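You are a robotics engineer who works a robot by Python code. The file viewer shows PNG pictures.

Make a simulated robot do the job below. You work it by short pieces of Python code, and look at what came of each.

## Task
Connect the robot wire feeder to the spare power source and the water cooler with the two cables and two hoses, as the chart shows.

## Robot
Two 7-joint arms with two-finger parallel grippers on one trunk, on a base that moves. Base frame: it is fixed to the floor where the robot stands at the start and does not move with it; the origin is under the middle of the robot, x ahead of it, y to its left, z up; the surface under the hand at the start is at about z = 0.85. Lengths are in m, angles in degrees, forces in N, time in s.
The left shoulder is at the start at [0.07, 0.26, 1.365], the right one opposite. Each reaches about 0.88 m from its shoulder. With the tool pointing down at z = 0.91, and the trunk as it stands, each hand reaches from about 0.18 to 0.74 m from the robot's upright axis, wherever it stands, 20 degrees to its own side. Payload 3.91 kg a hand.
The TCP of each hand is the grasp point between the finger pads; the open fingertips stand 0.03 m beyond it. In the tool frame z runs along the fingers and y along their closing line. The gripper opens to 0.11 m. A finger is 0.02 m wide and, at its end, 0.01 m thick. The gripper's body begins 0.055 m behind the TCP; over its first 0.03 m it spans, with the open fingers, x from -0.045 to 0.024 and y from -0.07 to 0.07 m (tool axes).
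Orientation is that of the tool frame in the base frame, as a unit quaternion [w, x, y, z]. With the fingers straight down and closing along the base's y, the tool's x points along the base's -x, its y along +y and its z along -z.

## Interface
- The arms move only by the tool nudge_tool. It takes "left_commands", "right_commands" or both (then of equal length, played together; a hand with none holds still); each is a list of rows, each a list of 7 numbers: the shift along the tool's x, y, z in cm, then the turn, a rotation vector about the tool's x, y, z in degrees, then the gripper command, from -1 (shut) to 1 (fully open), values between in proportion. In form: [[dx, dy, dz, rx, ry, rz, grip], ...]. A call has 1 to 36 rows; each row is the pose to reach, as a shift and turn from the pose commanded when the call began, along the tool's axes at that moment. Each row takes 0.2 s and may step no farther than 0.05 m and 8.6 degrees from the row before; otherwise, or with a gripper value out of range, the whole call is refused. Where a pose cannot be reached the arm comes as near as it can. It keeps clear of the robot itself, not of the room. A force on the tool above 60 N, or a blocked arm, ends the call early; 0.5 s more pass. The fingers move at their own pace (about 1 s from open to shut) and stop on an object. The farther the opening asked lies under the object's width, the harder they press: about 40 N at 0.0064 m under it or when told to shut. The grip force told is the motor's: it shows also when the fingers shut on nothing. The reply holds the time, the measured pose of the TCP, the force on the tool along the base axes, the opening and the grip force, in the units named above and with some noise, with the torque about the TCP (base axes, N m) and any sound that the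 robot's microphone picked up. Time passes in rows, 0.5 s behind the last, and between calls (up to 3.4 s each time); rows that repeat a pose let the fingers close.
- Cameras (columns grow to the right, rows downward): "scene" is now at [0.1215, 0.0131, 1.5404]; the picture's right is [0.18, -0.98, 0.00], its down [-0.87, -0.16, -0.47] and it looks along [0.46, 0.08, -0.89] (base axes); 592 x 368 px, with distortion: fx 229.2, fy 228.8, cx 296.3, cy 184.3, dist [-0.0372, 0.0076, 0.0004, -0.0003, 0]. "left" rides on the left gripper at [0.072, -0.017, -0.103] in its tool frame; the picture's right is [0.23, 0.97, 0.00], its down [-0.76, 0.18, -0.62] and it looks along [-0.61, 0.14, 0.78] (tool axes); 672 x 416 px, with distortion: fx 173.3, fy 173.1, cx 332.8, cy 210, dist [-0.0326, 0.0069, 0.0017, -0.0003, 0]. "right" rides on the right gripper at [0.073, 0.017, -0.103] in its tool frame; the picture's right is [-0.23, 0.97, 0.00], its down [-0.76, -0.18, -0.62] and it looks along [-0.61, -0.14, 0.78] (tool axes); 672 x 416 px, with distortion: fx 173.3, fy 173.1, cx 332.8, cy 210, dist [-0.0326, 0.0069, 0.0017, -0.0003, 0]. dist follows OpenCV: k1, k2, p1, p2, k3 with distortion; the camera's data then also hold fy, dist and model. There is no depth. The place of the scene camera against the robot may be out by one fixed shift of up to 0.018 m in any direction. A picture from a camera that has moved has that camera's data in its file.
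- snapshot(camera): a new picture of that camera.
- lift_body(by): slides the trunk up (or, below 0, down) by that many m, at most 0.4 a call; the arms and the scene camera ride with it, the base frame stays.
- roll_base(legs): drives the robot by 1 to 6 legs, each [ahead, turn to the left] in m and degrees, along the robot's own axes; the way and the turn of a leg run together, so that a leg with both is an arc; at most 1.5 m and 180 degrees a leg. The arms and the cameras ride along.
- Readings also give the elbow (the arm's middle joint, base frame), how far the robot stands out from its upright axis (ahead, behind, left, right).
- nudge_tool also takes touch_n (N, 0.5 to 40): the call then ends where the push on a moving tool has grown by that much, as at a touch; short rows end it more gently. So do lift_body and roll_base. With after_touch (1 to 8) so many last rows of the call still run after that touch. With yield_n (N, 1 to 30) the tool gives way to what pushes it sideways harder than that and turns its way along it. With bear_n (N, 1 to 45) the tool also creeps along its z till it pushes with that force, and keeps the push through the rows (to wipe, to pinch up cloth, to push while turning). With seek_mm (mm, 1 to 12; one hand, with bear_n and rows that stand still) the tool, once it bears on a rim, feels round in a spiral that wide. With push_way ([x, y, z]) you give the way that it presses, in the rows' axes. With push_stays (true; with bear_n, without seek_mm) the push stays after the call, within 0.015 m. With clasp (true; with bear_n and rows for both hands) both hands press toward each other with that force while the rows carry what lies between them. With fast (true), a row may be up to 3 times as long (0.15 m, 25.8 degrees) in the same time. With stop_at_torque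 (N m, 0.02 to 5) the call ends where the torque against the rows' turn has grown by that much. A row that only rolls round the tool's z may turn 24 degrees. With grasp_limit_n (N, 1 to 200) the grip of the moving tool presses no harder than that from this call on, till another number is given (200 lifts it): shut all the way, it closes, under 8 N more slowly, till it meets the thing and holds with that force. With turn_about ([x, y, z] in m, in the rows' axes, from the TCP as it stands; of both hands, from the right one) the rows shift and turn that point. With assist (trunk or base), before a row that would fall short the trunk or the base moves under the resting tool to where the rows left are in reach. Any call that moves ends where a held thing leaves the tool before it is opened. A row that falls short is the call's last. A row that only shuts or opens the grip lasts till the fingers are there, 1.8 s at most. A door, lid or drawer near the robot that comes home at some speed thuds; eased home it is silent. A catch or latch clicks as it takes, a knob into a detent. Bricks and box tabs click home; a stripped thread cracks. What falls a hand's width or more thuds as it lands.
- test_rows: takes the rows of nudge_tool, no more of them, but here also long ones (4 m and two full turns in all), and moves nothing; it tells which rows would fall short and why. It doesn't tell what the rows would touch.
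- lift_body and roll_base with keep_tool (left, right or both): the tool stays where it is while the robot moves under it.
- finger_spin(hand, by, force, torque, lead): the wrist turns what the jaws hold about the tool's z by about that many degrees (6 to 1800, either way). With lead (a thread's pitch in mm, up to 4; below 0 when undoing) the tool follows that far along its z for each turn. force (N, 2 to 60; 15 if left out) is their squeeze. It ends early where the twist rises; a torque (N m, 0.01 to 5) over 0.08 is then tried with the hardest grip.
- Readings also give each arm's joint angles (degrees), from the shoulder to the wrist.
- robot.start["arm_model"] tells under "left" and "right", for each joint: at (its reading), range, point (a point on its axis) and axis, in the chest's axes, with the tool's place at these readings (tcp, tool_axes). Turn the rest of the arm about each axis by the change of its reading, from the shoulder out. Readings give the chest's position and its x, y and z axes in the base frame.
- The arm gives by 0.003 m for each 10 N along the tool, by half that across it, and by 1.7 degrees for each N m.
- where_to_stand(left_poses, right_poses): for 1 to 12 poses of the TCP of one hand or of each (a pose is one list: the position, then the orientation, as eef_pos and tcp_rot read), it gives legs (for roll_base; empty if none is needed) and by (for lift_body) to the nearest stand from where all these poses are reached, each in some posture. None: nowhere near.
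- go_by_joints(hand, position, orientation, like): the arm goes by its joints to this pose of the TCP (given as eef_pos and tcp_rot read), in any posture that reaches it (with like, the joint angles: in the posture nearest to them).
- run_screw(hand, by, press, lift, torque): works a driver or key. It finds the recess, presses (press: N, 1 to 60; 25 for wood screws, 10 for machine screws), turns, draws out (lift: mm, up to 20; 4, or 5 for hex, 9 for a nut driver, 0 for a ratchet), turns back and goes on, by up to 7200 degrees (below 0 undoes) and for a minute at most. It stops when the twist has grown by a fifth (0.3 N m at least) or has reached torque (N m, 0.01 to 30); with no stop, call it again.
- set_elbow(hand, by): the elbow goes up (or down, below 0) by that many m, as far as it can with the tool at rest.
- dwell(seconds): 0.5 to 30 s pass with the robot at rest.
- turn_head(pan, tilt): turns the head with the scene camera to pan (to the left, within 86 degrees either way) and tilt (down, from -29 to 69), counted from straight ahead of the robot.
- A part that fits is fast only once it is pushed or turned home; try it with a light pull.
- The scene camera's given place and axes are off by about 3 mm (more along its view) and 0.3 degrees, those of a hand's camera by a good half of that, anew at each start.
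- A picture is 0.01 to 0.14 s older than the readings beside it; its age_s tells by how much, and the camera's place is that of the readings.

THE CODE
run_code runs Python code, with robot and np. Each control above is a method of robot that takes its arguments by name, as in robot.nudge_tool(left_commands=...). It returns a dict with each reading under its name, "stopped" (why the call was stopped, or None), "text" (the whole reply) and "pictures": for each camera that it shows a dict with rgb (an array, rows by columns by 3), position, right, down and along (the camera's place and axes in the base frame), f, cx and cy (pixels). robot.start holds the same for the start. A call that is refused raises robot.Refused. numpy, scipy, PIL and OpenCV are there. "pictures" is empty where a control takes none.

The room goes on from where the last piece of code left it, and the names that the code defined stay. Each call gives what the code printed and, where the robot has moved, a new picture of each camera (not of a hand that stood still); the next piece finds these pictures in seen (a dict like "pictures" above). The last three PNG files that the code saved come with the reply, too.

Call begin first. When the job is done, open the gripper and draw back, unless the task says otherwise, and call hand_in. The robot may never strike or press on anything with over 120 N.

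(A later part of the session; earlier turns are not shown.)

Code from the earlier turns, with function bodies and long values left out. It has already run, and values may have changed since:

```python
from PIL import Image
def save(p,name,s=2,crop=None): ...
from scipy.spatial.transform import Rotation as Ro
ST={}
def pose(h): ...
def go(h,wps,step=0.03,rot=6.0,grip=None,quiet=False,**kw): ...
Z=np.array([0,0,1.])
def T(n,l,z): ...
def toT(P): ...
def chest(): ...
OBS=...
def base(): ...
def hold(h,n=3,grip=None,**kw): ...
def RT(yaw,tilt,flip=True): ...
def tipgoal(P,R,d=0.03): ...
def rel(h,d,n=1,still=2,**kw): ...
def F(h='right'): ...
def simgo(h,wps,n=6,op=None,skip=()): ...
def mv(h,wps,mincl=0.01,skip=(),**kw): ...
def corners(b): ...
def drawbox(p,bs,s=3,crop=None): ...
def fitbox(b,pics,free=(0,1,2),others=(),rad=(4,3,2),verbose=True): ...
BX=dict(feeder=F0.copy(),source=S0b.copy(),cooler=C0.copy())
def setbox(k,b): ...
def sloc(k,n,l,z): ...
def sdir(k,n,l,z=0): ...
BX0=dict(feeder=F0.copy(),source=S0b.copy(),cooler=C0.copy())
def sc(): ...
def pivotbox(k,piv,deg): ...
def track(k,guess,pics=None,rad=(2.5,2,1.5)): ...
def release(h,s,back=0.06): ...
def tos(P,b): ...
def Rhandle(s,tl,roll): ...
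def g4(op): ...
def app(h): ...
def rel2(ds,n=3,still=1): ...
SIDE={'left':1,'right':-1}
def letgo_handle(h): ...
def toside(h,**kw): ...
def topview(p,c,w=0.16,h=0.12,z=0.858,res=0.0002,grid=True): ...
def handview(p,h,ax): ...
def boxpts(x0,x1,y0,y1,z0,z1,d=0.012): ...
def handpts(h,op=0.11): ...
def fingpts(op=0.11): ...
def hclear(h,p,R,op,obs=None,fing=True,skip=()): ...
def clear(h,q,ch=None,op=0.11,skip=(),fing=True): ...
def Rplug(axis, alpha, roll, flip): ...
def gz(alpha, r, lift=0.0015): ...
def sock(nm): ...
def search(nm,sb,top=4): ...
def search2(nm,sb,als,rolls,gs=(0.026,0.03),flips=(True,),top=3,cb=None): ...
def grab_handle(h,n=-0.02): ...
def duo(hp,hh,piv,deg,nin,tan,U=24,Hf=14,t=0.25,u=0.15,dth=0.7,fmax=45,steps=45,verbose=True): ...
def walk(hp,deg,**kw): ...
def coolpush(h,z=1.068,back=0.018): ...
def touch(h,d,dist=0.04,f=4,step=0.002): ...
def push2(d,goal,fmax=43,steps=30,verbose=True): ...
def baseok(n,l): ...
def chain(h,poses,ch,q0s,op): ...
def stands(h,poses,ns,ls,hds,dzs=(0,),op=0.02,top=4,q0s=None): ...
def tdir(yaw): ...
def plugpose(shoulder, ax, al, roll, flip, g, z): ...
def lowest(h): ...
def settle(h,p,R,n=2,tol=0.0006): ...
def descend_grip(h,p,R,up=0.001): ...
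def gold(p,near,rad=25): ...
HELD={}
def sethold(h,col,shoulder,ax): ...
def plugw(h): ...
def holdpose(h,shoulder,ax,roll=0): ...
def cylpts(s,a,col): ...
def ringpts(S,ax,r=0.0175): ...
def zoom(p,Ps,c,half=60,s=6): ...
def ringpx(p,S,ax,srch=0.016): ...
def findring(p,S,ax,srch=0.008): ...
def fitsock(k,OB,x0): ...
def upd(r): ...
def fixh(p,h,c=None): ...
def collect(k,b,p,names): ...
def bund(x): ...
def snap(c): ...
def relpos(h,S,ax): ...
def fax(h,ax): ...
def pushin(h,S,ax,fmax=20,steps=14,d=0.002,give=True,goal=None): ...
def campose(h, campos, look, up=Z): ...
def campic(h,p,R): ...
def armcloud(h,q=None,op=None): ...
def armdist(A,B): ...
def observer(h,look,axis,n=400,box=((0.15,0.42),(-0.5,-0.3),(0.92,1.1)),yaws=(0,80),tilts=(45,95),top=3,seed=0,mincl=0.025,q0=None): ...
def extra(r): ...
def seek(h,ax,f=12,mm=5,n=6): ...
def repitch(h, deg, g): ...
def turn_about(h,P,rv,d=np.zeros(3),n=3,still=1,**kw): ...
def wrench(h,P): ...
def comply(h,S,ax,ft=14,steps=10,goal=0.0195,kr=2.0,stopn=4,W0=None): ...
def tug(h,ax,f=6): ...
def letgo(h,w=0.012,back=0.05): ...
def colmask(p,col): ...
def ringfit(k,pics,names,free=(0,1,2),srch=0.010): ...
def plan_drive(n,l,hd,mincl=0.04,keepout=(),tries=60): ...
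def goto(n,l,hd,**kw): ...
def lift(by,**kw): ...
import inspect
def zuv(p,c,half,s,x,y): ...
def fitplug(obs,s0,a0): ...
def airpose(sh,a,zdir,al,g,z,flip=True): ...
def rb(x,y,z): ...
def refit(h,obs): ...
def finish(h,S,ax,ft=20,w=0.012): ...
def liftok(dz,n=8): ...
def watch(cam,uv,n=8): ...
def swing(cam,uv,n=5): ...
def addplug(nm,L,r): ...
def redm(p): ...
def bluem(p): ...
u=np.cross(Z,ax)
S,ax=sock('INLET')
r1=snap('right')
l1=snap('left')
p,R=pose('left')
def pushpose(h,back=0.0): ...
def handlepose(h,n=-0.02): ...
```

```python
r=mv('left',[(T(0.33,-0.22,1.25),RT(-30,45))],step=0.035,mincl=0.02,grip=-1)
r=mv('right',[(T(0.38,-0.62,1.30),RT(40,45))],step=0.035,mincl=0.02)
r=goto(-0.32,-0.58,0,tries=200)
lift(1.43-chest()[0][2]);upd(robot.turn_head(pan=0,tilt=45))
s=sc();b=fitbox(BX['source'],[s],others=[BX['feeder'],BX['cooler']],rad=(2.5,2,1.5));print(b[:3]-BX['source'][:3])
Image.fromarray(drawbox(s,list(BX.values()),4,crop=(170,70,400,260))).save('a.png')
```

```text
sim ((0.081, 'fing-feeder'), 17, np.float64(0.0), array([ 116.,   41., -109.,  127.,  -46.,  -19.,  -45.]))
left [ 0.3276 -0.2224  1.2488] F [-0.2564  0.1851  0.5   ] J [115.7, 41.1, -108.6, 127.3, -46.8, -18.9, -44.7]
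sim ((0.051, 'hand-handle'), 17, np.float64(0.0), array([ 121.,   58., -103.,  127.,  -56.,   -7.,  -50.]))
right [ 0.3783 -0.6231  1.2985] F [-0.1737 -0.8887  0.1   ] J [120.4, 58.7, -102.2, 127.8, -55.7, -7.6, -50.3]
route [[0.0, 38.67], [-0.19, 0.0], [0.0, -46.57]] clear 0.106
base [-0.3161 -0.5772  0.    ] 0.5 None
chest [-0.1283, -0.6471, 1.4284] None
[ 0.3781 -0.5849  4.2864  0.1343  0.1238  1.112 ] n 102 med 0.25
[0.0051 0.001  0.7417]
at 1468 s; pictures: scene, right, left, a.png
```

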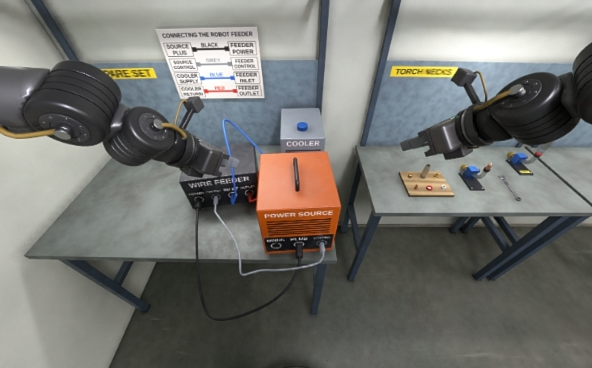

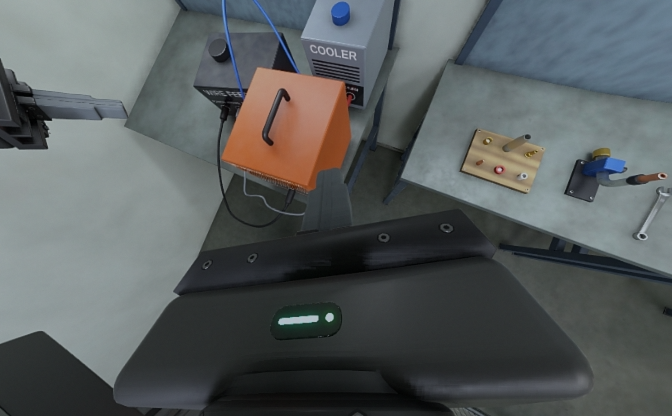

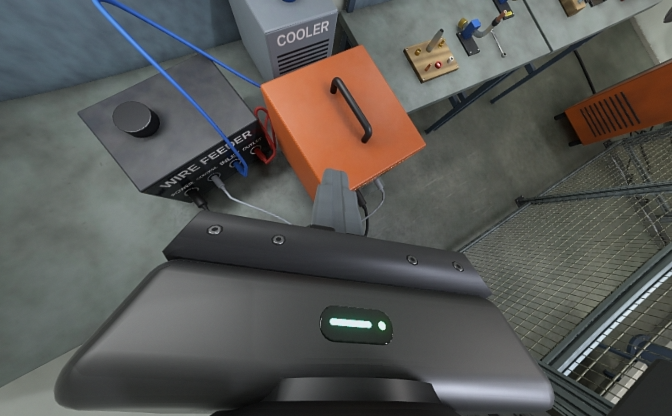

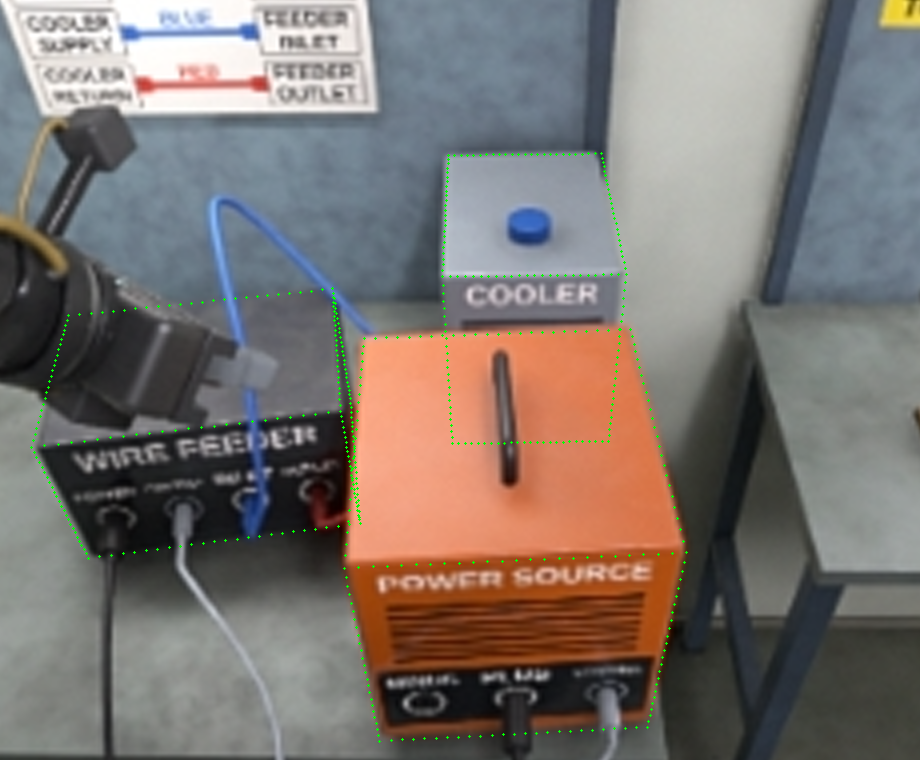

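```python
import inspect
print(BX); print(BX0)
s=snap('scene')
```

```text
{'feeder': array([ 0.575 , -0.2575, 10.1209,  0.1072,  0.1476,  1.0248]), 'source': array([ 0.373 , -0.5859,  3.5448,  0.1343,  0.1238,  1.112 ]), 'cooler': array([ 0.7606, -0.61  ,  1.651 ,  0.134 ,  0.0952,  1.0964])}
{'feeder': array([ 0.5644, -0.2733, 17.4   ,  0.1072,  0.1476,  1.0248]), 'source': array([ 0.4605, -0.59  , -0.6   ,  0.1343,  0.1238,  1.112 ]), 'cooler': array([ 0.7576, -0.6041, -0.6942,  0.134 ,  0.0952,  1.0964])}
at 1468 s; pictures: none, as the robot has not moved
```

```python
print(OBS.keys())
print(base(),chest())
for h in ['left','right']: print(h,toT(pose(h)[0]),ST[h+'_joint angles'],ST[h+'_opening'])
from PIL import Image
p=sc();Image.fromarray(p['rgb']).resize((1184,736),Image.LANCZOS).save('a.png')
```

```text
dict_keys(['table', 'feeder', 'knob', 'source', 'handle', 'cooler', 'cap', 'lwall', 'bwall', 'lamp', 'fence', 'table2', 'post', 'floor', 'apron', 'legL', 'legR', 'pPOWER', 'pPLUS', 'pOUTLET', 'pRETURN', 'pFCTRL', 'pSCTRL', 'pSUPPLY', 'pINLET'])
(array([-0.129 , -0.6453,  0.    ]), 17.9) (array([-0.1289, -0.6472,  1.4287]), array([[ 0.9527, -0.304 ,  0.0001],
       [ 0.304 ,  0.9527,  0.    ],
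       [-0.0001,  0.    ,  1.    ]]))
left [ 0.2217 -0.4307  1.3103] [116.1, 41.2, -109.5, 127.2, -45.8, -18.5, -45.2] 0.0
right [ 0.2187 -0.8356  1.3612] [120.1, 58.8, -102.1, 127.8, -55.7, -7.7, -50.4] 0.0002
at 1468 s; pictures: a.png
```

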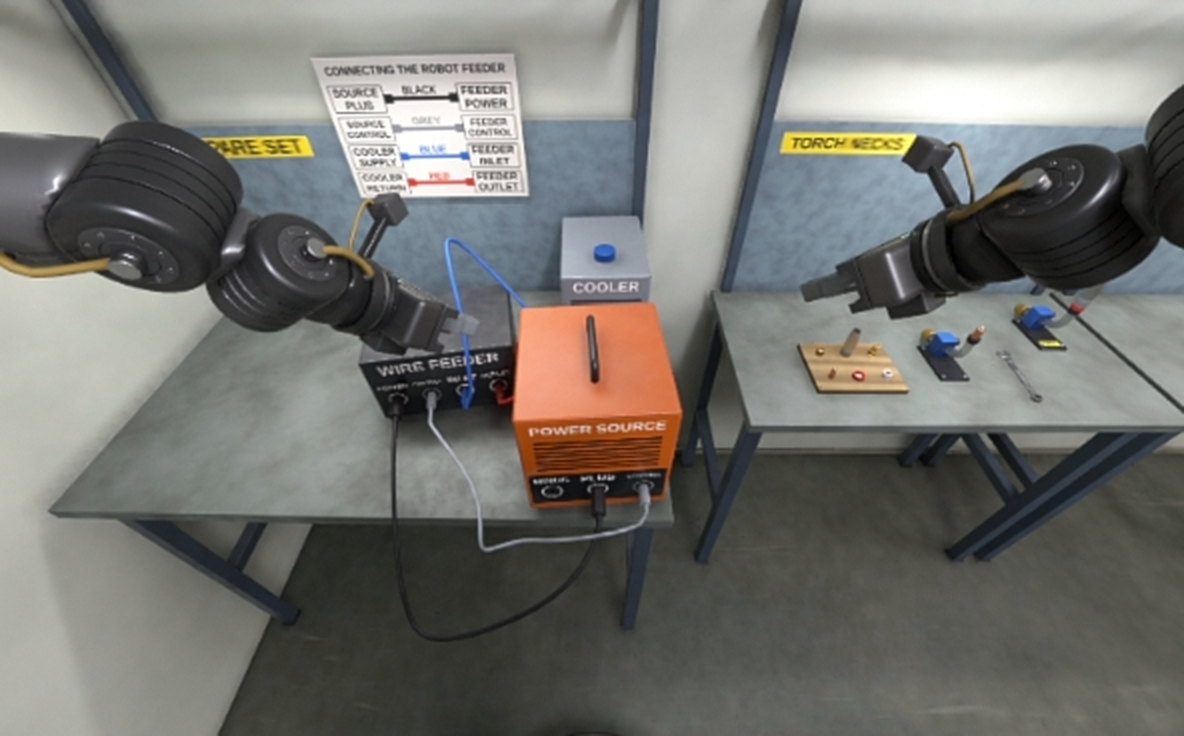

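```python
track('source',BX['source'])
BX_save=BX['source'].copy()
p,R=handlepose('right');print(toT(p))
print(simgo('right',[(p-R[:,2]*0.06+Z*0.03,R),(p-R[:,2]*0.06,R)],op=0.034))
p,R=pushpose('left',0.04);print(toT(p))
print(simgo('left',[(p+Z*0.1,R),(p,R)],op=0))
```

```text
[ 0.3782 -0.5849  4.1921  0.1343  0.1238  1.112 ] n 102 med 0.24
source from start [-0.0823  0.0051  4.7921]
[ 0.354  -0.5924  1.1582]
((0.027, 'fing-handle'), 20, np.float64(0.0), array([  92.,   25., -100.,   90.,  -39.,   -5.,  -22.]))
[ 0.1653 -0.4867  1.0842]
((0.039, 'fing-source'), 7, np.float64(0.0), array([  21.,   34.,  -76.,  119.,   41.,  -33., -159.]))
at 1468 s; pictures: none, as the robot has not moved
```

```python
b=BX['source'].copy();b[0]=0.375;b[1]=-0.5855;b[2]=3.9;setbox('source',b)
p,R=handlepose('right')
r=mv('right',[(p-R[:,2]*0.06+Z*0.03,R),(p-R[:,2]*0.06,R)],grip=g4(0.034))
pr=snap('right');save(pr,'a.png',2)
```

```text
sim ((0.026, 'fing-handle'), 20, np.float64(0.0), array([  93.,   25., -101.,   91.,  -39.,   -6.,  -21.]))
right [ 0.3264 -0.6261  1.2005] F [-0.0954  0.0299  0.5   ] J [92.1, 25.6, -100.9, 91.8, -38.7, -6.6, -21.5]
at 1471 s; pictures: scene, right, a.png
```

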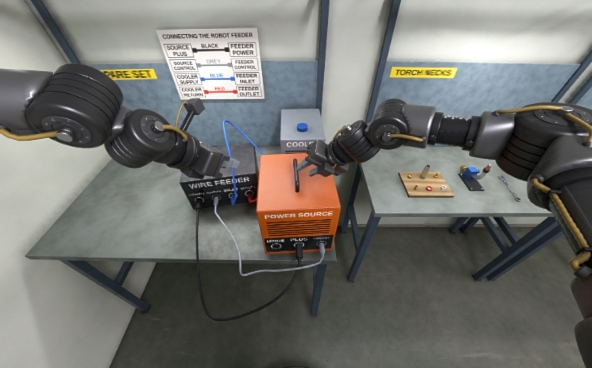

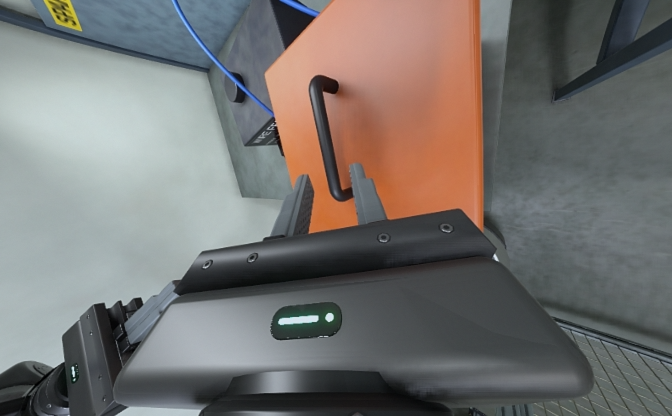

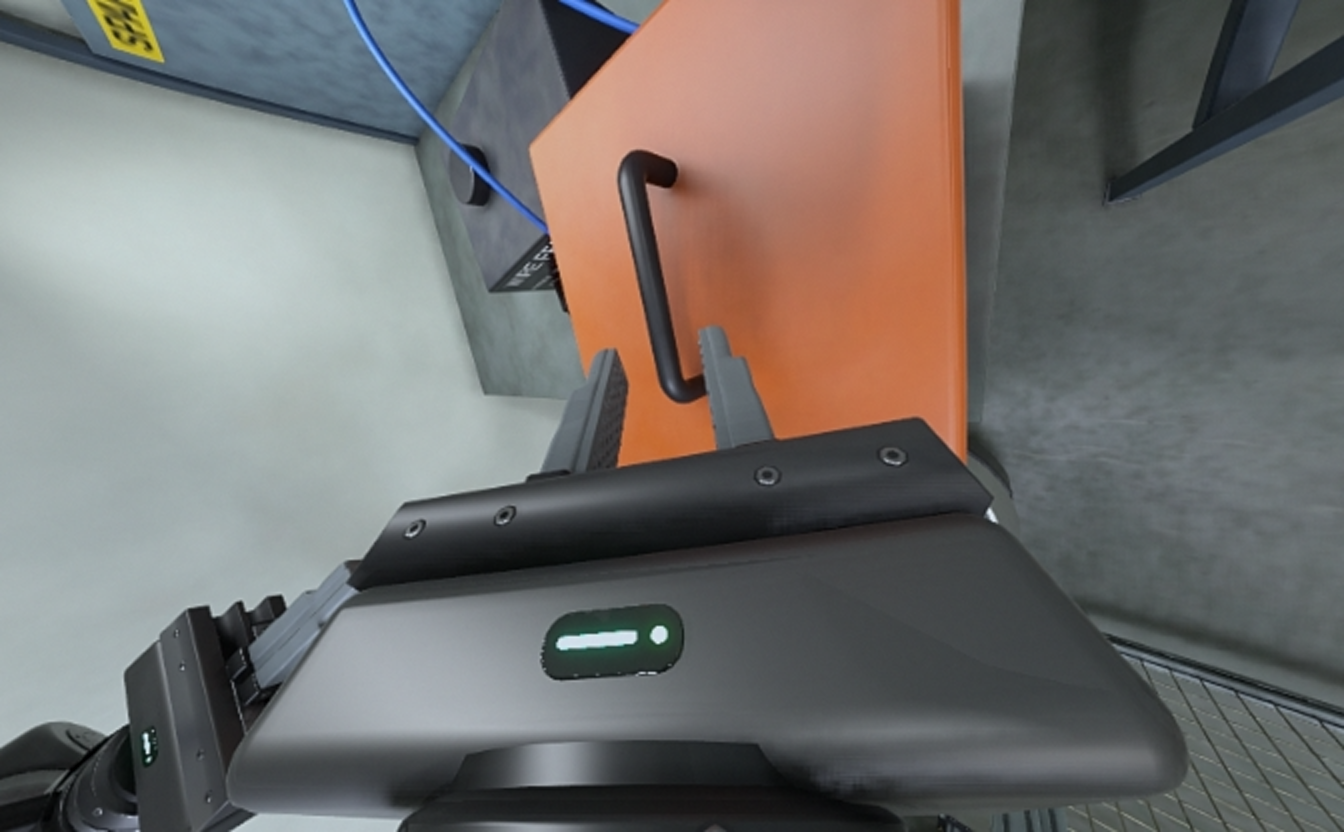

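```python
p,R=handlepose('right')
r=go('right',[(p,R)],step=0.005,touch_n=6,quiet=True)
if not r['stopped']:
    r=hold('right',6,grip=-1);print('handle',ST['right_opening'],F('right'))
    p,R=pushpose('left',0.02)
    r=mv('left',[(p+Z*0.1,R),(p,R)],grip=-1)
```

```text
handle 0.0135 [-1.5651 -2.6534 -0.2   ]
sim ((0.019, 'fing-source'), 9, np.float64(0.0), array([  32.,   36.,  -89.,  116.,   46.,  -33., -152.]))
left [ 0.1818 -0.4851  1.0855] F [-0.423   0.6565  0.    ] J [33.1, 35.6, -90.5, 116.8, 48.1, -34.2, -152.0]
at 1478 s; pictures: scene, right, left
```

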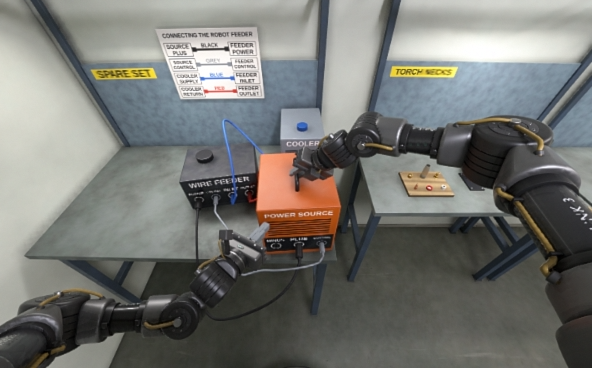

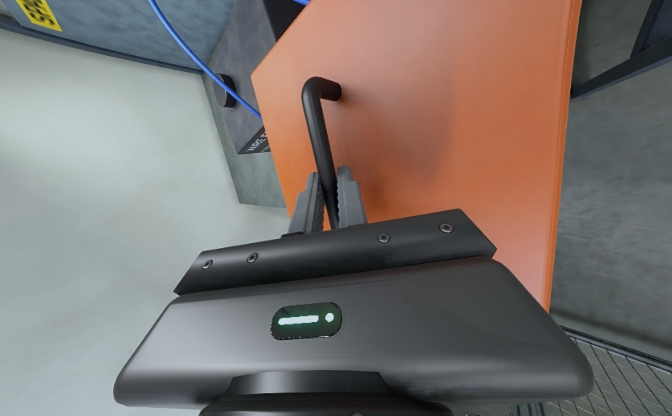

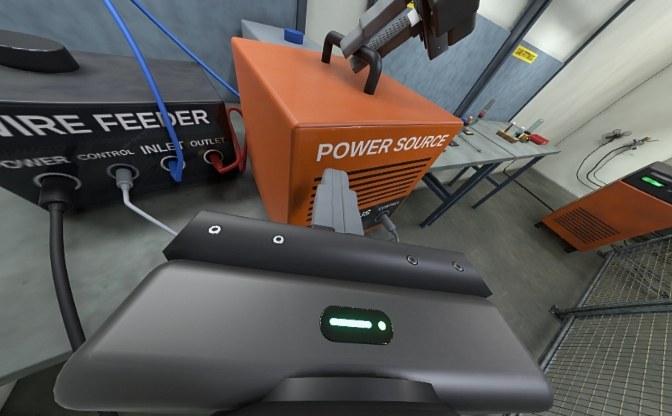

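```python
def walkback(hp,deg,**kw):
    s=SIDE[hp];hh='left' if hp=='right' else 'right'
    piv=sloc('source',0.113,-s*0.102,0)
    tr=np.cross(Z*np.sign(deg),(pose(hh)[0]-piv)*np.array([1,1,0]));tr/=np.linalg.norm(tr)
    for i in range(6):
        e=Z*23+tr*12-app(hh)
        if np.linalg.norm(e)<5: break
        d=e/3000;d*=min(1,0.005/np.linalg.norm(d));r=rel(hh,d,n=3,still=1)
    print('preload',toT(app(hh)).round(0))
    kw.setdefault('t',0.2)
    ang=duo(hp,hh,piv,deg,sdir('source',1,0),sdir('source',0,s),**kw)
    track('source',pivotbox('source',piv,ang))
    return ang
print(SIDE)
r=touch('left',sdir('source',1,0),0.04,4)
if r['stopped']:
    walkback('left',-7.0)
```

```text
{'left': 1, 'right': -1}
left touch [ 0.2256 -0.4972  1.0772] went 0.018
preload [ 8.  7. 20.]
0 ang -0.03 0.0 push [16. -2. -3.] hold [ 3.  9. 24.] dz 0.0 0.0135
1 ang -0.04 0.0 push [20.  0. -0.] hold [ 2.  8. 25.] dz 0.0 0.0135
2 ang 0.17 0.0 push [25.  1. -0.] hold [ 3.  9. 25.] dz 0.0001 0.0135
3 ang 0.18 0.0 push [31.  1.  2.] hold [ 3. 11. 26.] dz 0.0001 0.0135
4 ang 0.02 -0.03 push [32.  9.  5.] hold [ 5. 12. 24.] dz 0.0001 0.0135
5 ang -0.74 -0.31 push [31.  8.  5.] hold [ 9. 13. 25.] dz -0.0002 0.014
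6 ang -0.75 -0.28 push [33. 11.  4.] hold [ 7. 13. 24.] dz -0.0002 0.0137
7 ang -1.81 -1.58 push [28.  8.  4.] hold [13. 14. 28.] dz -0.0019 0.0137
8 ang -2.5 -2.24 push [32.  5.  5.] hold [11. 15. 28.] dz 0.0 0.0137
9 ang -2.52 -2.27 push [34.  9.  4.] hold [11. 16. 25.] dz 0.0 0.0137
10 ang -3.57 -3.04 push [36.  8.  6.] hold [11. 14. 25.] dz 0.0008 0.0137
11 ang -4.36 -3.44 push [34.  7.  2.] hold [13. 13. 27.] dz 0.0008 0.0137
12 ang -5.22 -4.62 push [34.  3.  5.] hold [13. 14. 26.] dz 0.001 0.0137
13 ang -6.03 -4.91 push [34.  3.  4.] hold [11. 11. 26.] dz 0.0001 0.0137
14 ang -6.99 -5.68 push [33.  3.  7.] hold [13. 11. 26.] dz 0.0012 0.0137
reached
turned -6.99 steps 15 max [37. 34.]
[ 0.3846 -0.5691 -3.9182  0.1343  0.1238  1.112 ] n 83 med 0.25
source from start [-0.0759  0.0209 -3.3182]
at 1500 s; pictures: scene, right, left
```

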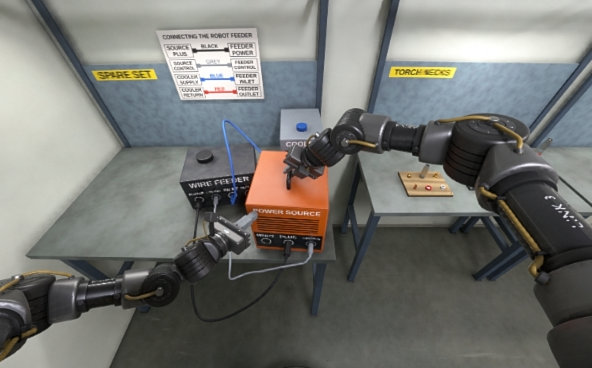

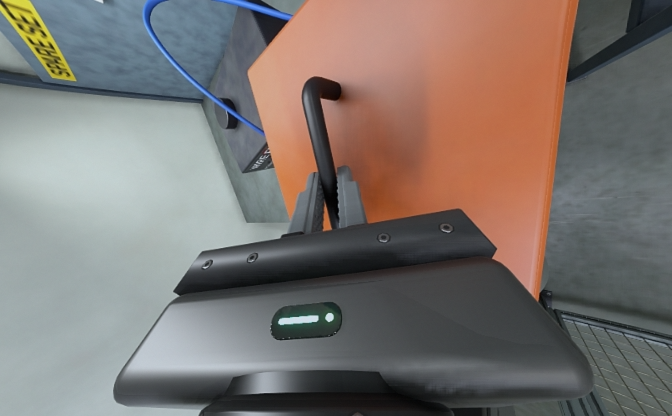

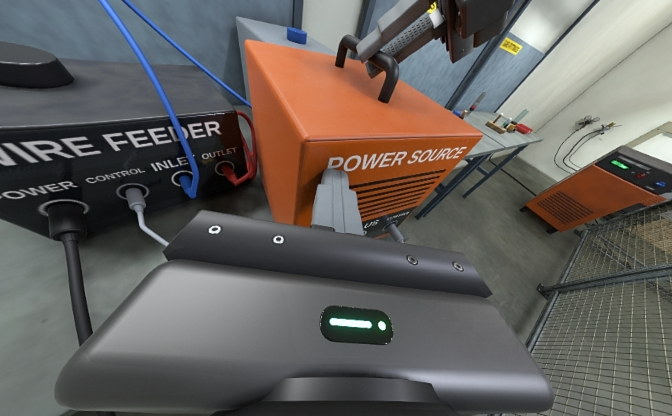

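```python
def replug():
    for nm,L,r_ in [('PLUS',0.06,0.014),('SCTRL',0.055,0.012)]: addplug(nm,L,r_)
def release(hp):
    hh='left' if hp=='right' else 'right'
    rel(hp,-sdir('source',1,0)*0.02,n=5,still=1)
    print('pusher',F(hp))
    letgo_handle(hh);print('holder',F(hh))
    rel(hp,-sdir('source',1,0)*0.02,n=2,still=0)
release('left')
track('source',BX['source']);replug()
for h in ['left','right']: print(h,toT(pose(h)[0]),ST[h+'_joint angles'])
```

```text
pusher [ 1.0497 -0.3289 -0.4   ]
holder [-0.4244 -1.0198 -0.4   ]
[ 0.3842 -0.5691 -4.0409  0.1343  0.1238  1.112 ] n 88 med 0.25
source from start [-0.0763  0.0209 -3.4409]
left [ 0.2003 -0.4385  1.0891] [37.6, 44.5, -90.4, 116.0, 37.5, -28.2, -139.4]
right [ 0.3279 -0.6053  1.2023] [91.1, 22.4, -97.5, 91.8, -43.0, -13.3, -13.4]
at 1511 s; pictures: scene, right, left
```

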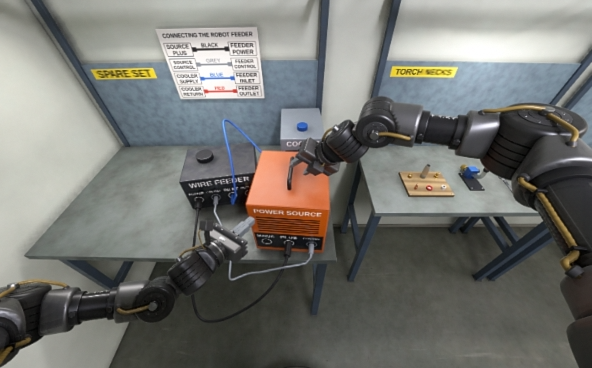

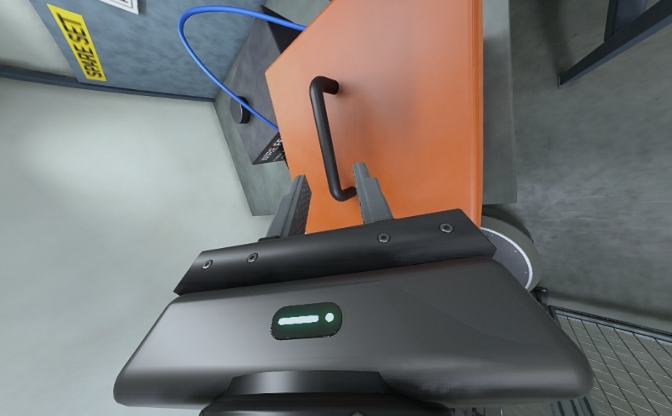

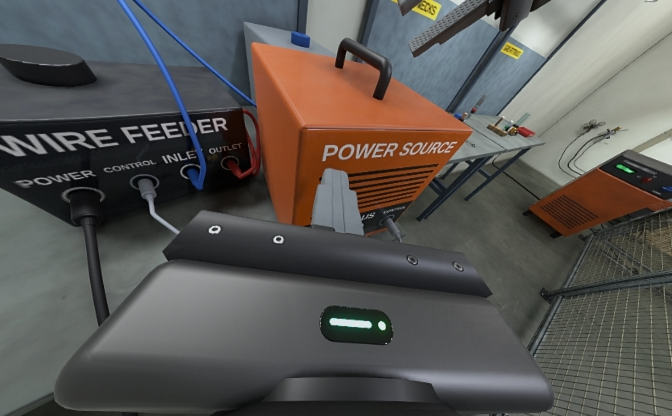

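```python
def topush(h):
    p,R=pushpose(h,0.02);s=SIDE[h]
    w=p-sdir('source',1,0)*0.02+sdir('source',0,s)*0.03;w[2]=1.24
    return mv(h,[(w,None if False else Rmid(pose(h)[1],R,0.7)),(p+Z*0.08,R),(p,R)],grip=-1)
def Rmid(A,B,t): return A@Ro.from_rotvec(Ro.from_matrix(A.T@B).as_rotvec()*t).as_matrix()
def tohandle(h):
    p,R=handlepose(h);p0=pose(h)[0];up=p0.copy();up[2]=1.22
    return mv(h,[(up,Rmid(pose(h)[1],R,0.3)),(p-R[:,2]*0.06+Z*0.02,R),(p-R[:,2]*0.06,R)],grip=g4(0.034))
r=topush('right')
if r and not r['stopped']: r=tohandle('left')
```

```text
NOT MOVED ((0.008, 'fing-source'), 2, np.float64(0.0), array([   3.,   22.,  -40.,  117.,   10.,  -30., -164.])) every row is in reach
at 1511 s; pictures: scene
```

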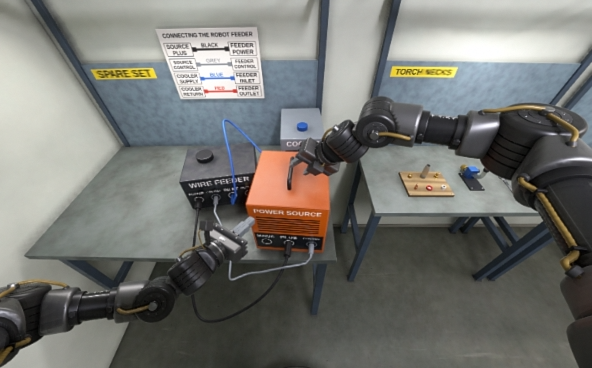

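```python
hold('right',4,grip=-1);print(ST['right_opening'])
r=topush('right')
if r and not r['stopped']: r=tohandle('left')
```

```text
0.0
sim ((0.019, 'fing-source'), 2, np.float64(0.0), array([   3.,   21.,  -39.,  117.,    9.,  -30., -164.]))
right [ 0.1919 -0.6691  1.0846] F [0.2507 0.131  0.1   ] J [6.2, 25.2, -45.6, 116.8, 14.9, -30.3, -161.8]
sim ((0.025, 'fing-source'), 10, np.float64(0.0), array([ 88.,  25., -93.,  88., -45.,  -6., -26.]))
left [ 0.3383 -0.5297  1.2026] F [1.0739 0.0827 0.    ] J [88.1, 24.6, -92.8, 87.7, -44.3, -6.3, -26.4]
at 1519 s; pictures: scene, right, left
```

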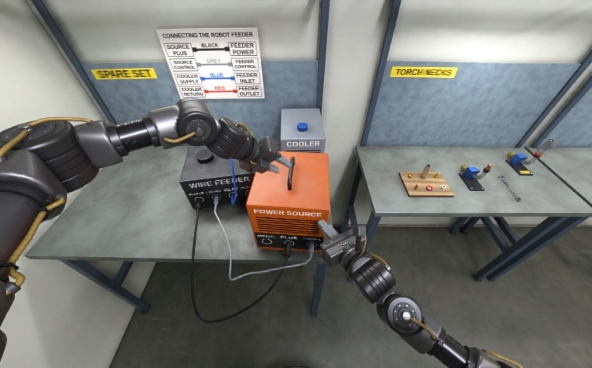

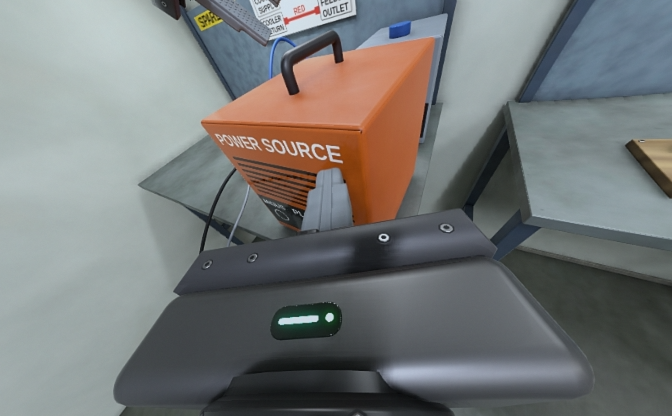

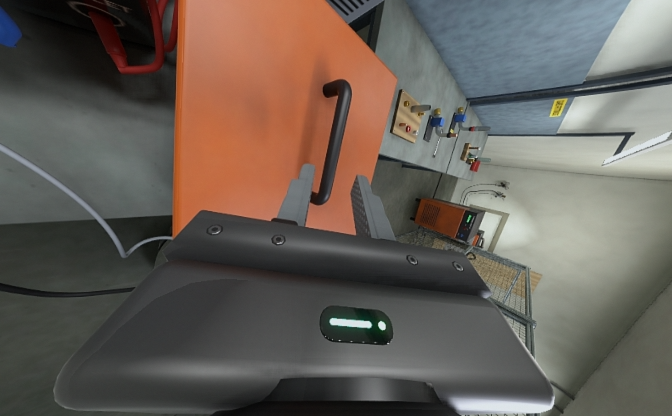

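```python
upd(robot.set_elbow(hand='right',by=0.05));print(ST['right_joint angles'])
def step2(hp,deg,**kw):
    hh='left' if hp=='right' else 'right'
    p,R=handlepose(hh)
    r=go(hh,[(p,R)],step=0.005,touch_n=6,quiet=True)
    if r['stopped']: return
    r=hold(hh,6,grip=-1);print('handle',ST[hh+'_opening'],F(hh))
    if not 0.011<ST[hh+'_opening']<0.017: return
    r=touch(hp,sdir('source',1,0),0.04,4)
    if r['stopped']: return walkback(hp,deg,**kw)
step2('right',7.5)
```

```text
[23.1, 34.2, -73.9, 116.3, 36.3, -32.6, -154.3]
handle 0.0136 [-0.3135  3.3469  0.6   ]
right touch [ 0.2302 -0.6574  1.0797] went 0.014
preload [ 5. -8. 19.]
0 ang 0.01 0.0 push [15.  2. -3.] hold [ 3. -9. 22.] dz 0.0 0.0136
1 ang 0.03 0.0 push [20. -0.  2.] hold [  2. -10.  25.] dz 0.0 0.0136
2 ang 0.16 0.02 push [26. -1.  1.] hold [  2. -11.  25.] dz 0.0 0.0136
3 ang 0.17 0.02 push [31. -3.  2.] hold [ 2. -9. 26.] dz 0.0001 0.0136
4 ang 0.17 0.05 push [32. -8.  4.] hold [  6. -11.  27.] dz 0.0001 0.0136
5 ang 0.37 0.33 push [ 33. -11.   3.] hold [  8. -14.  25.] dz 0.0002 0.0136
6 ang 1.73 1.56 push [34. -5.  4.] hold [  9. -12.  25.] dz 0.0015 0.0135
7 ang 2.84 2.71 push [32. -4.  5.] hold [  6. -11.  26.] dz 0.0016 0.0135
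8 ang 2.88 2.71 push [32. -8.  6.] hold [ 12. -14.  26.] dz 0.0016 0.0136
9 ang 3.54 2.92 push [32. -6.  6.] hold [ 13. -13.  25.] dz 0.0009 0.0136
10 ang 4.91 4.53 push [32. -3.  4.] hold [  9. -13.  28.] dz 0.0012 0.0136
11 ang 5.79 5.61 push [30. -2.  4.] hold [ 12. -10.  28.] dz 0.0014 0.0139
12 ang 5.79 5.61 push [35. -5.  4.] hold [  9. -12.  26.] dz 0.0014 0.0139
13 ang 6.73 6.5 push [32. -4.  7.] hold [ 13. -14.  28.] dz 0.0016 0.0139
14 ang 7.47 7.1 push [34. -3.  4.] hold [ 14. -12.  26.] dz 0.0018 0.0139
reached
turned 7.47 steps 15 max [35. 34.]
[ 0.3925 -0.5869  3.7126  0.1343  0.1238  1.112 ] n 90 med 0.23
source from start [-0.068   0.0031  4.3126]
at 1547 s; pictures: scene, right, left
```

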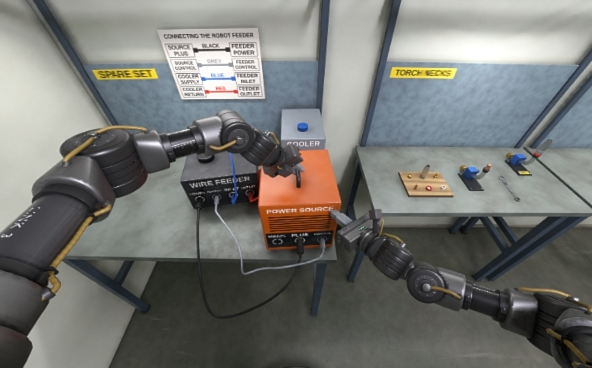

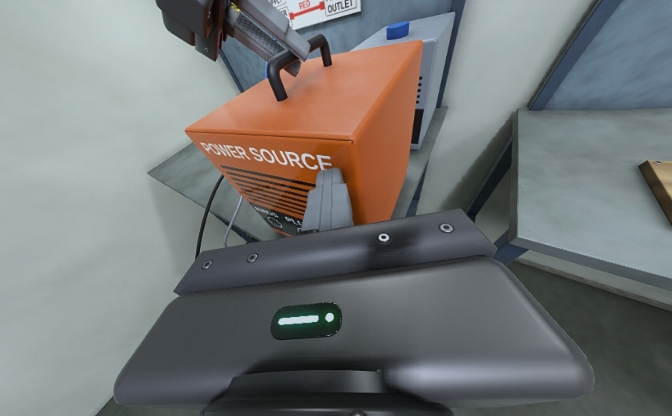

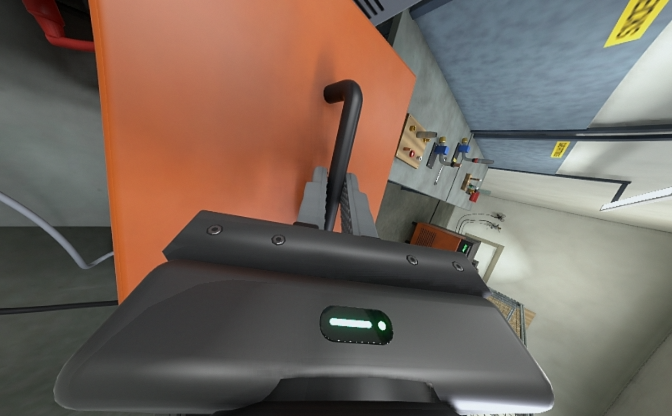

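```python
release('right');track('source',BX['source']);replug()
from scipy.optimize import least_squares as lsq
FT=np.array([[.113,.102],[.113,-.102],[-.113,.102],[-.113,-.102]])
def model(H,t=0.12,u=0.14,mu=0.75,W=135,zp=0.228):
    H=np.array(H,float)
    def res(x,out=False):
        P,vx,vy=x;Pf=P*np.array([1,t,u]);rp=np.array([-.134,.098,zp]);rh=np.array([-.02,0,.30])
        Ft=Pf+H+np.array([0,0,-W]);M=np.cross(rp,Pf)+np.cross(rh,H)
        act=np.ones(4,bool)
        for k in range(2):
            A=np.array([np.ones(4),FT[:,1],-FT[:,0]])*act
            Nn=np.linalg.pinv(A)@np.array([-Ft[2],-M[0],-M[1]])
            if Nn.min()<-1e-6 and k==0: act[np.argmin(Nn)]=False
            else: break
        v=np.array([vx,vy])+np.c_[FT[:,1],-FT[:,0]]
        f=-mu*np.clip(Nn,0,None)[:,None]*v/np.sqrt((v**2).sum(1)+0.004**2)[:,None]
        if out: return Nn.round()
        return np.r_[f.sum(0)+Ft[:2],((FT[:,0]*f[:,1]-FT[:,1]*f[:,0]).sum()+M[2])*8]
    s=min((lsq(res,[35,a,0.1],x_scale=[10,.05,.05]) for a in (0.03,0.08,0.15)),key=lambda s:s.cost)
    return s.x.round(3),res(s.x,True),round(s.cost,2)
for mu in (0.7,0.75,0.8): print(mu,model([12,13,26],mu=mu))
for H in ([12,6,26],[12,0,26],[18,6,26],[18,0,26],[22,6,26],[22,0,24],[12,-6,26],[18,-6,26],[24,10,24]): print(H,model(H))
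```

```text
pusher [0.2392 0.7634 0.5   ]
holder [-0.6508 -0.7392 -0.8   ]
[ 0.3924 -0.5872  3.6236  0.1343  0.1238  1.112 ] n 93 med 0.25
source from start [-0.0681  0.0028  4.2236]
0.7 (array([36.993,  0.1  ,  0.118]), array([80., 30., -7.,  0.]), np.float64(0.0))
0.75 (array([52.499,  0.098,  0.12 ]), array([ 98.,  28., -25.,   0.]), np.float64(0.0))
0.8 (array([76.211,  0.091,  0.126]), array([126.,  25., -52.,   0.]), np.float64(0.0))
[12, 6, 26] (array([40.391,  0.102,  0.114]), array([ 74.,  40., -11.,   0.]), np.float64(0.0))
[12, 0, 26] (array([30.994,  0.102,  0.113]), array([54., 50.,  0.,  0.]), np.float64(0.0))
[18, 6, 26] (array([51.961,  0.102,  0.115]), array([ 95.,  39., -32.,   0.]), np.float64(0.0))
[18, 0, 26] (array([41.439,  0.102,  0.114]), array([ 74.,  49., -20.,   0.]), np.float64(0.0))
[22, 6, 26] (array([59.672,  0.102,  0.115]), array([109.,  38., -46.,   0.]), np.float64(0.0))
[22, 0, 24] (array([48.638,  0.103,  0.114]), array([ 88.,  49., -32.,   0.]), np.float64(0.0))
[12, -6, 26] (array([29.759,  0.103,  0.113]), array([46., 58.,  0.,  2.]), np.float64(0.0))
[18, -6, 26] (array([25.852,  0.103,  0.113]), array([46., 62.,  0., -2.]), np.float64(0.0))
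[24, 10, 24] (array([69.974,  0.101,  0.117]), array([130.,  31., -60.,   0.]), np.float64(0.0))
at 1556 s; pictures: scene, right, left
```

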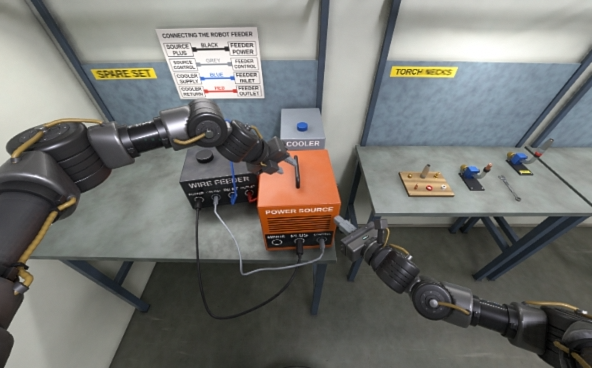

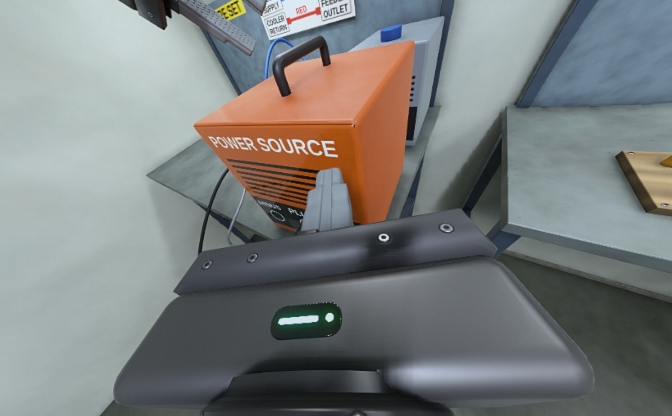

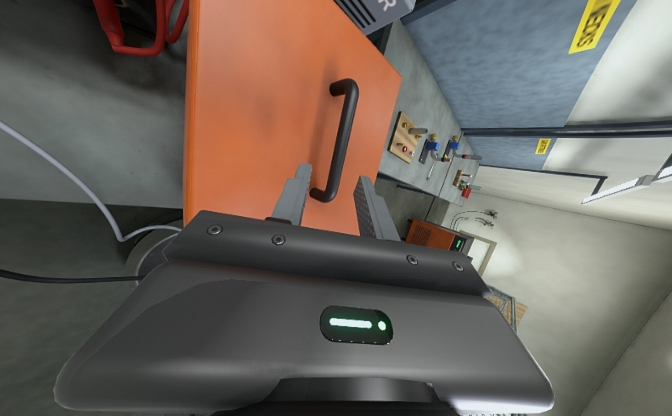

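```python
src=inspect.getsource(duo).replace('def duo(','def duo2(').replace('verbose=True','verbose=True,Hv=None').replace('e=(Z*U+tr*Hf-g)/6000','e=(Q@Hv-g)/6000')
exec(src)
def walkback(hp,deg,Hl=(9,-3,25),**kw):
    s=SIDE[hp];hh='left' if hp=='right' else 'right'
    piv=sloc('source',0.113,-s*0.102,0);Hv=sdir('source',Hl[0],s*Hl[1],Hl[2])
    for i in range(6):
        e=Hv-app(hh)
        if np.linalg.norm(e)<5: break
        d=e/3000;d*=min(1,0.005/np.linalg.norm(d));r=rel(hh,d,n=3,still=1)
    print('preload',toT(app(hh)).round(0))
    kw.setdefault('t',0.2)
    ang=duo2(hp,hh,piv,deg,sdir('source',1,0),sdir('source',0,s),Hv=Hv,**kw)
    track('source',pivotbox('source',piv,ang))
    return ang
def swap(hp):
    hh='left' if hp=='right' else 'right'
    hold(hp,4,grip=-1)
    r=topush(hp)
    if r and not r['stopped']: r=tohandle(hh)
    if r and ST[hp+'_joint angles'][6]<-156: upd(robot.set_elbow(hand=hp,by=0.05));print(ST[hp+'_joint angles'])
swap('left')
```

```text
sim ((0.019, 'fing-source'), 4, np.float64(0.0), array([  12.,   28.,  -53.,  115.,   19.,  -31., -158.]))
left [ 0.1999 -0.4853  1.0836] F [-0.883  -0.1425 -0.2   ] J [18.3, 32.1, -63.9, 114.8, 26.9, -30.7, -154.2]
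sim ((0.026, 'fing-handle'), 10, np.float64(0.0), array([ 80.,  24., -77.,  85., -55., -12., -33.]))
right [ 0.3427 -0.6279  1.2026] F [ 0.0712 -0.4415  0.7   ] J [80.0, 24.4, -77.6, 85.3, -54.6, -11.5, -33.2]
at 1564 s; pictures: scene, right, left
```

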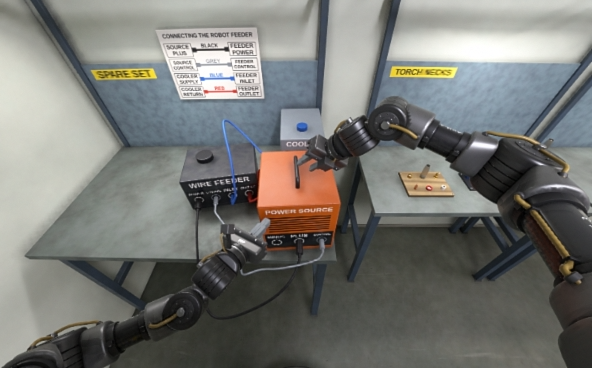

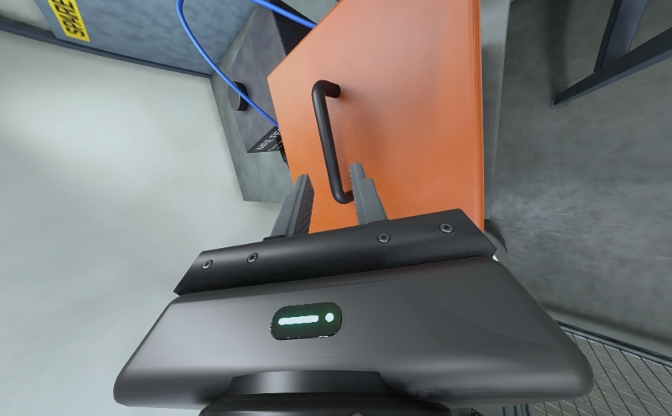

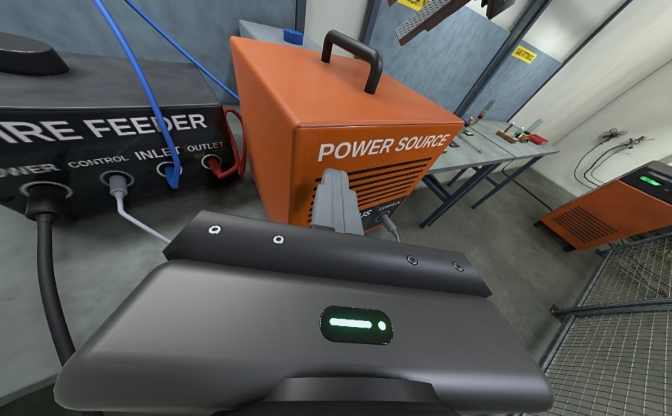

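```python
step2('left',-7.0)
```

```text
handle 0.0137 [ 0.8531  0.047  -0.2   ]
left touch [ 0.2402 -0.4982  1.0767] went 0.015
preload [ 9. -4. 21.]
0 ang -0.02 0.0 push [18.  2. -1.] hold [ 3. -3. 25.] dz 0.0001 0.0137
1 ang -0.03 0.0 push [21.  1. -1.] hold [ 3. -4. 26.] dz 0.0001 0.0137
2 ang 0.01 0.0 push [27.  2.  1.] hold [ 4. -2. 26.] dz 0.0001 0.0137
3 ang 0.01 0.0 push [30.  8.  5.] hold [ 7. -4. 26.] dz 0.0002 0.0137
4 ang -0.15 0.0 push [30. 12.  5.] hold [11. -0. 25.] dz 0.0002 0.0137
5 ang -0.77 -0.55 push [31. 12.  4.] hold [10. -0. 25.] dz -0.0002 0.0137
6 ang -1.8 -1.34 push [30.  7.  4.] hold [ 9.  2. 25.] dz 0.0022 0.0139
7 ang -1.74 -1.34 push [32. 12.  6.] hold [12.  1. 26.] dz 0.0022 0.0138
8 ang -2.57 -2.69 push [31. 11.  5.] hold [12. -0. 24.] dz 0.0018 0.0135
9 ang -3.35 -2.84 push [32.  9.  2.] hold [11.  1. 25.] dz 0.0027 0.0135
10 ang -3.73 -3.33 push [32.  8.  5.] hold [10. -0. 23.] dz 0.0015 0.014
11 ang -4.81 -3.66 push [32.  6.  3.] hold [10.  0. 24.] dz 0.0027 0.014
12 ang -5.36 -4.44 push [31.  7.  4.] hold [12. -0. 24.] dz 0.0024 0.014
13 ang -6.5 -5.0 push [34.  6.  3.] hold [ 9. -1. 24.] dz 0.0022 0.014
14 ang -6.69 -5.33 push [33.  7.  4.] hold [11.  0. 23.] dz 0.0041 0.0137
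reached
turned -6.69 steps 15 max [35. 29.]
[ 0.4011 -0.5745 -3.2205  0.1343  0.1238  1.112 ] n 86 med 0.25
source from start [-0.0594  0.0155 -2.6205]
at 1593 s; pictures: scene, right, left
```

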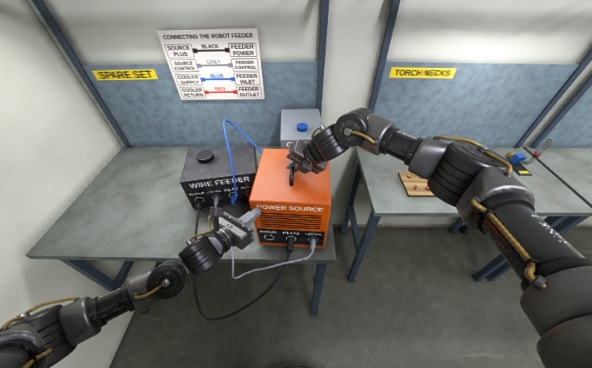

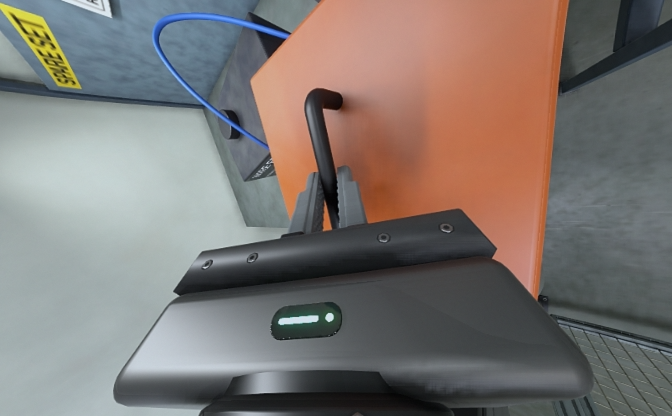

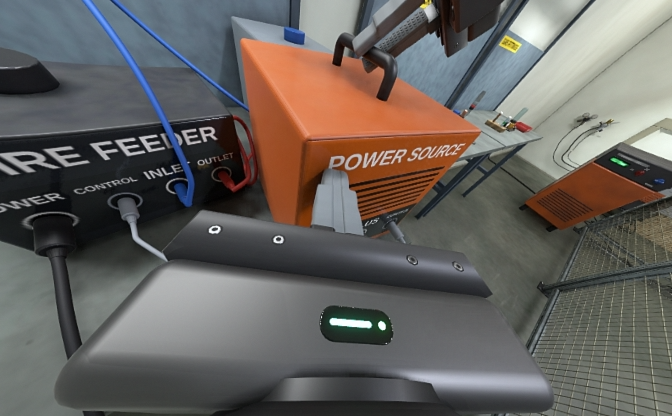

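```python
release('left');track('source',BX['source']);replug()
swap('right')
```

```text
pusher [-0.4002 -0.6082 -0.7   ]
holder [-1.2291 -0.2436  0.1   ]
[ 0.401  -0.5748 -3.4531  0.1343  0.1238  1.112 ] n 89 med 0.25
source from start [-0.0595  0.0152 -2.8531]
sim ((0.019, 'fing-source'), 5, np.float64(0.0), array([  11.,   28.,  -49.,  114.,   15.,  -29., -156.]))
right [ 0.2096 -0.6778  1.0848] F [-0.0712  0.4415  0.4   ] J [13.7, 30.3, -53.7, 114.5, 18.6, -30.3, -154.7]
sim ((0.026, 'fing-source'), 13, np.float64(0.0), array([ 75.,  20., -66.,  80., -62., -15., -40.]))
left [ 0.3512 -0.5334  1.2012] F [0.3404 0.4173 0.3   ] J [75.0, 20.8, -67.3, 80.5, -60.8, -15.1, -39.7]
at 1611 s; pictures: scene, right, left
```

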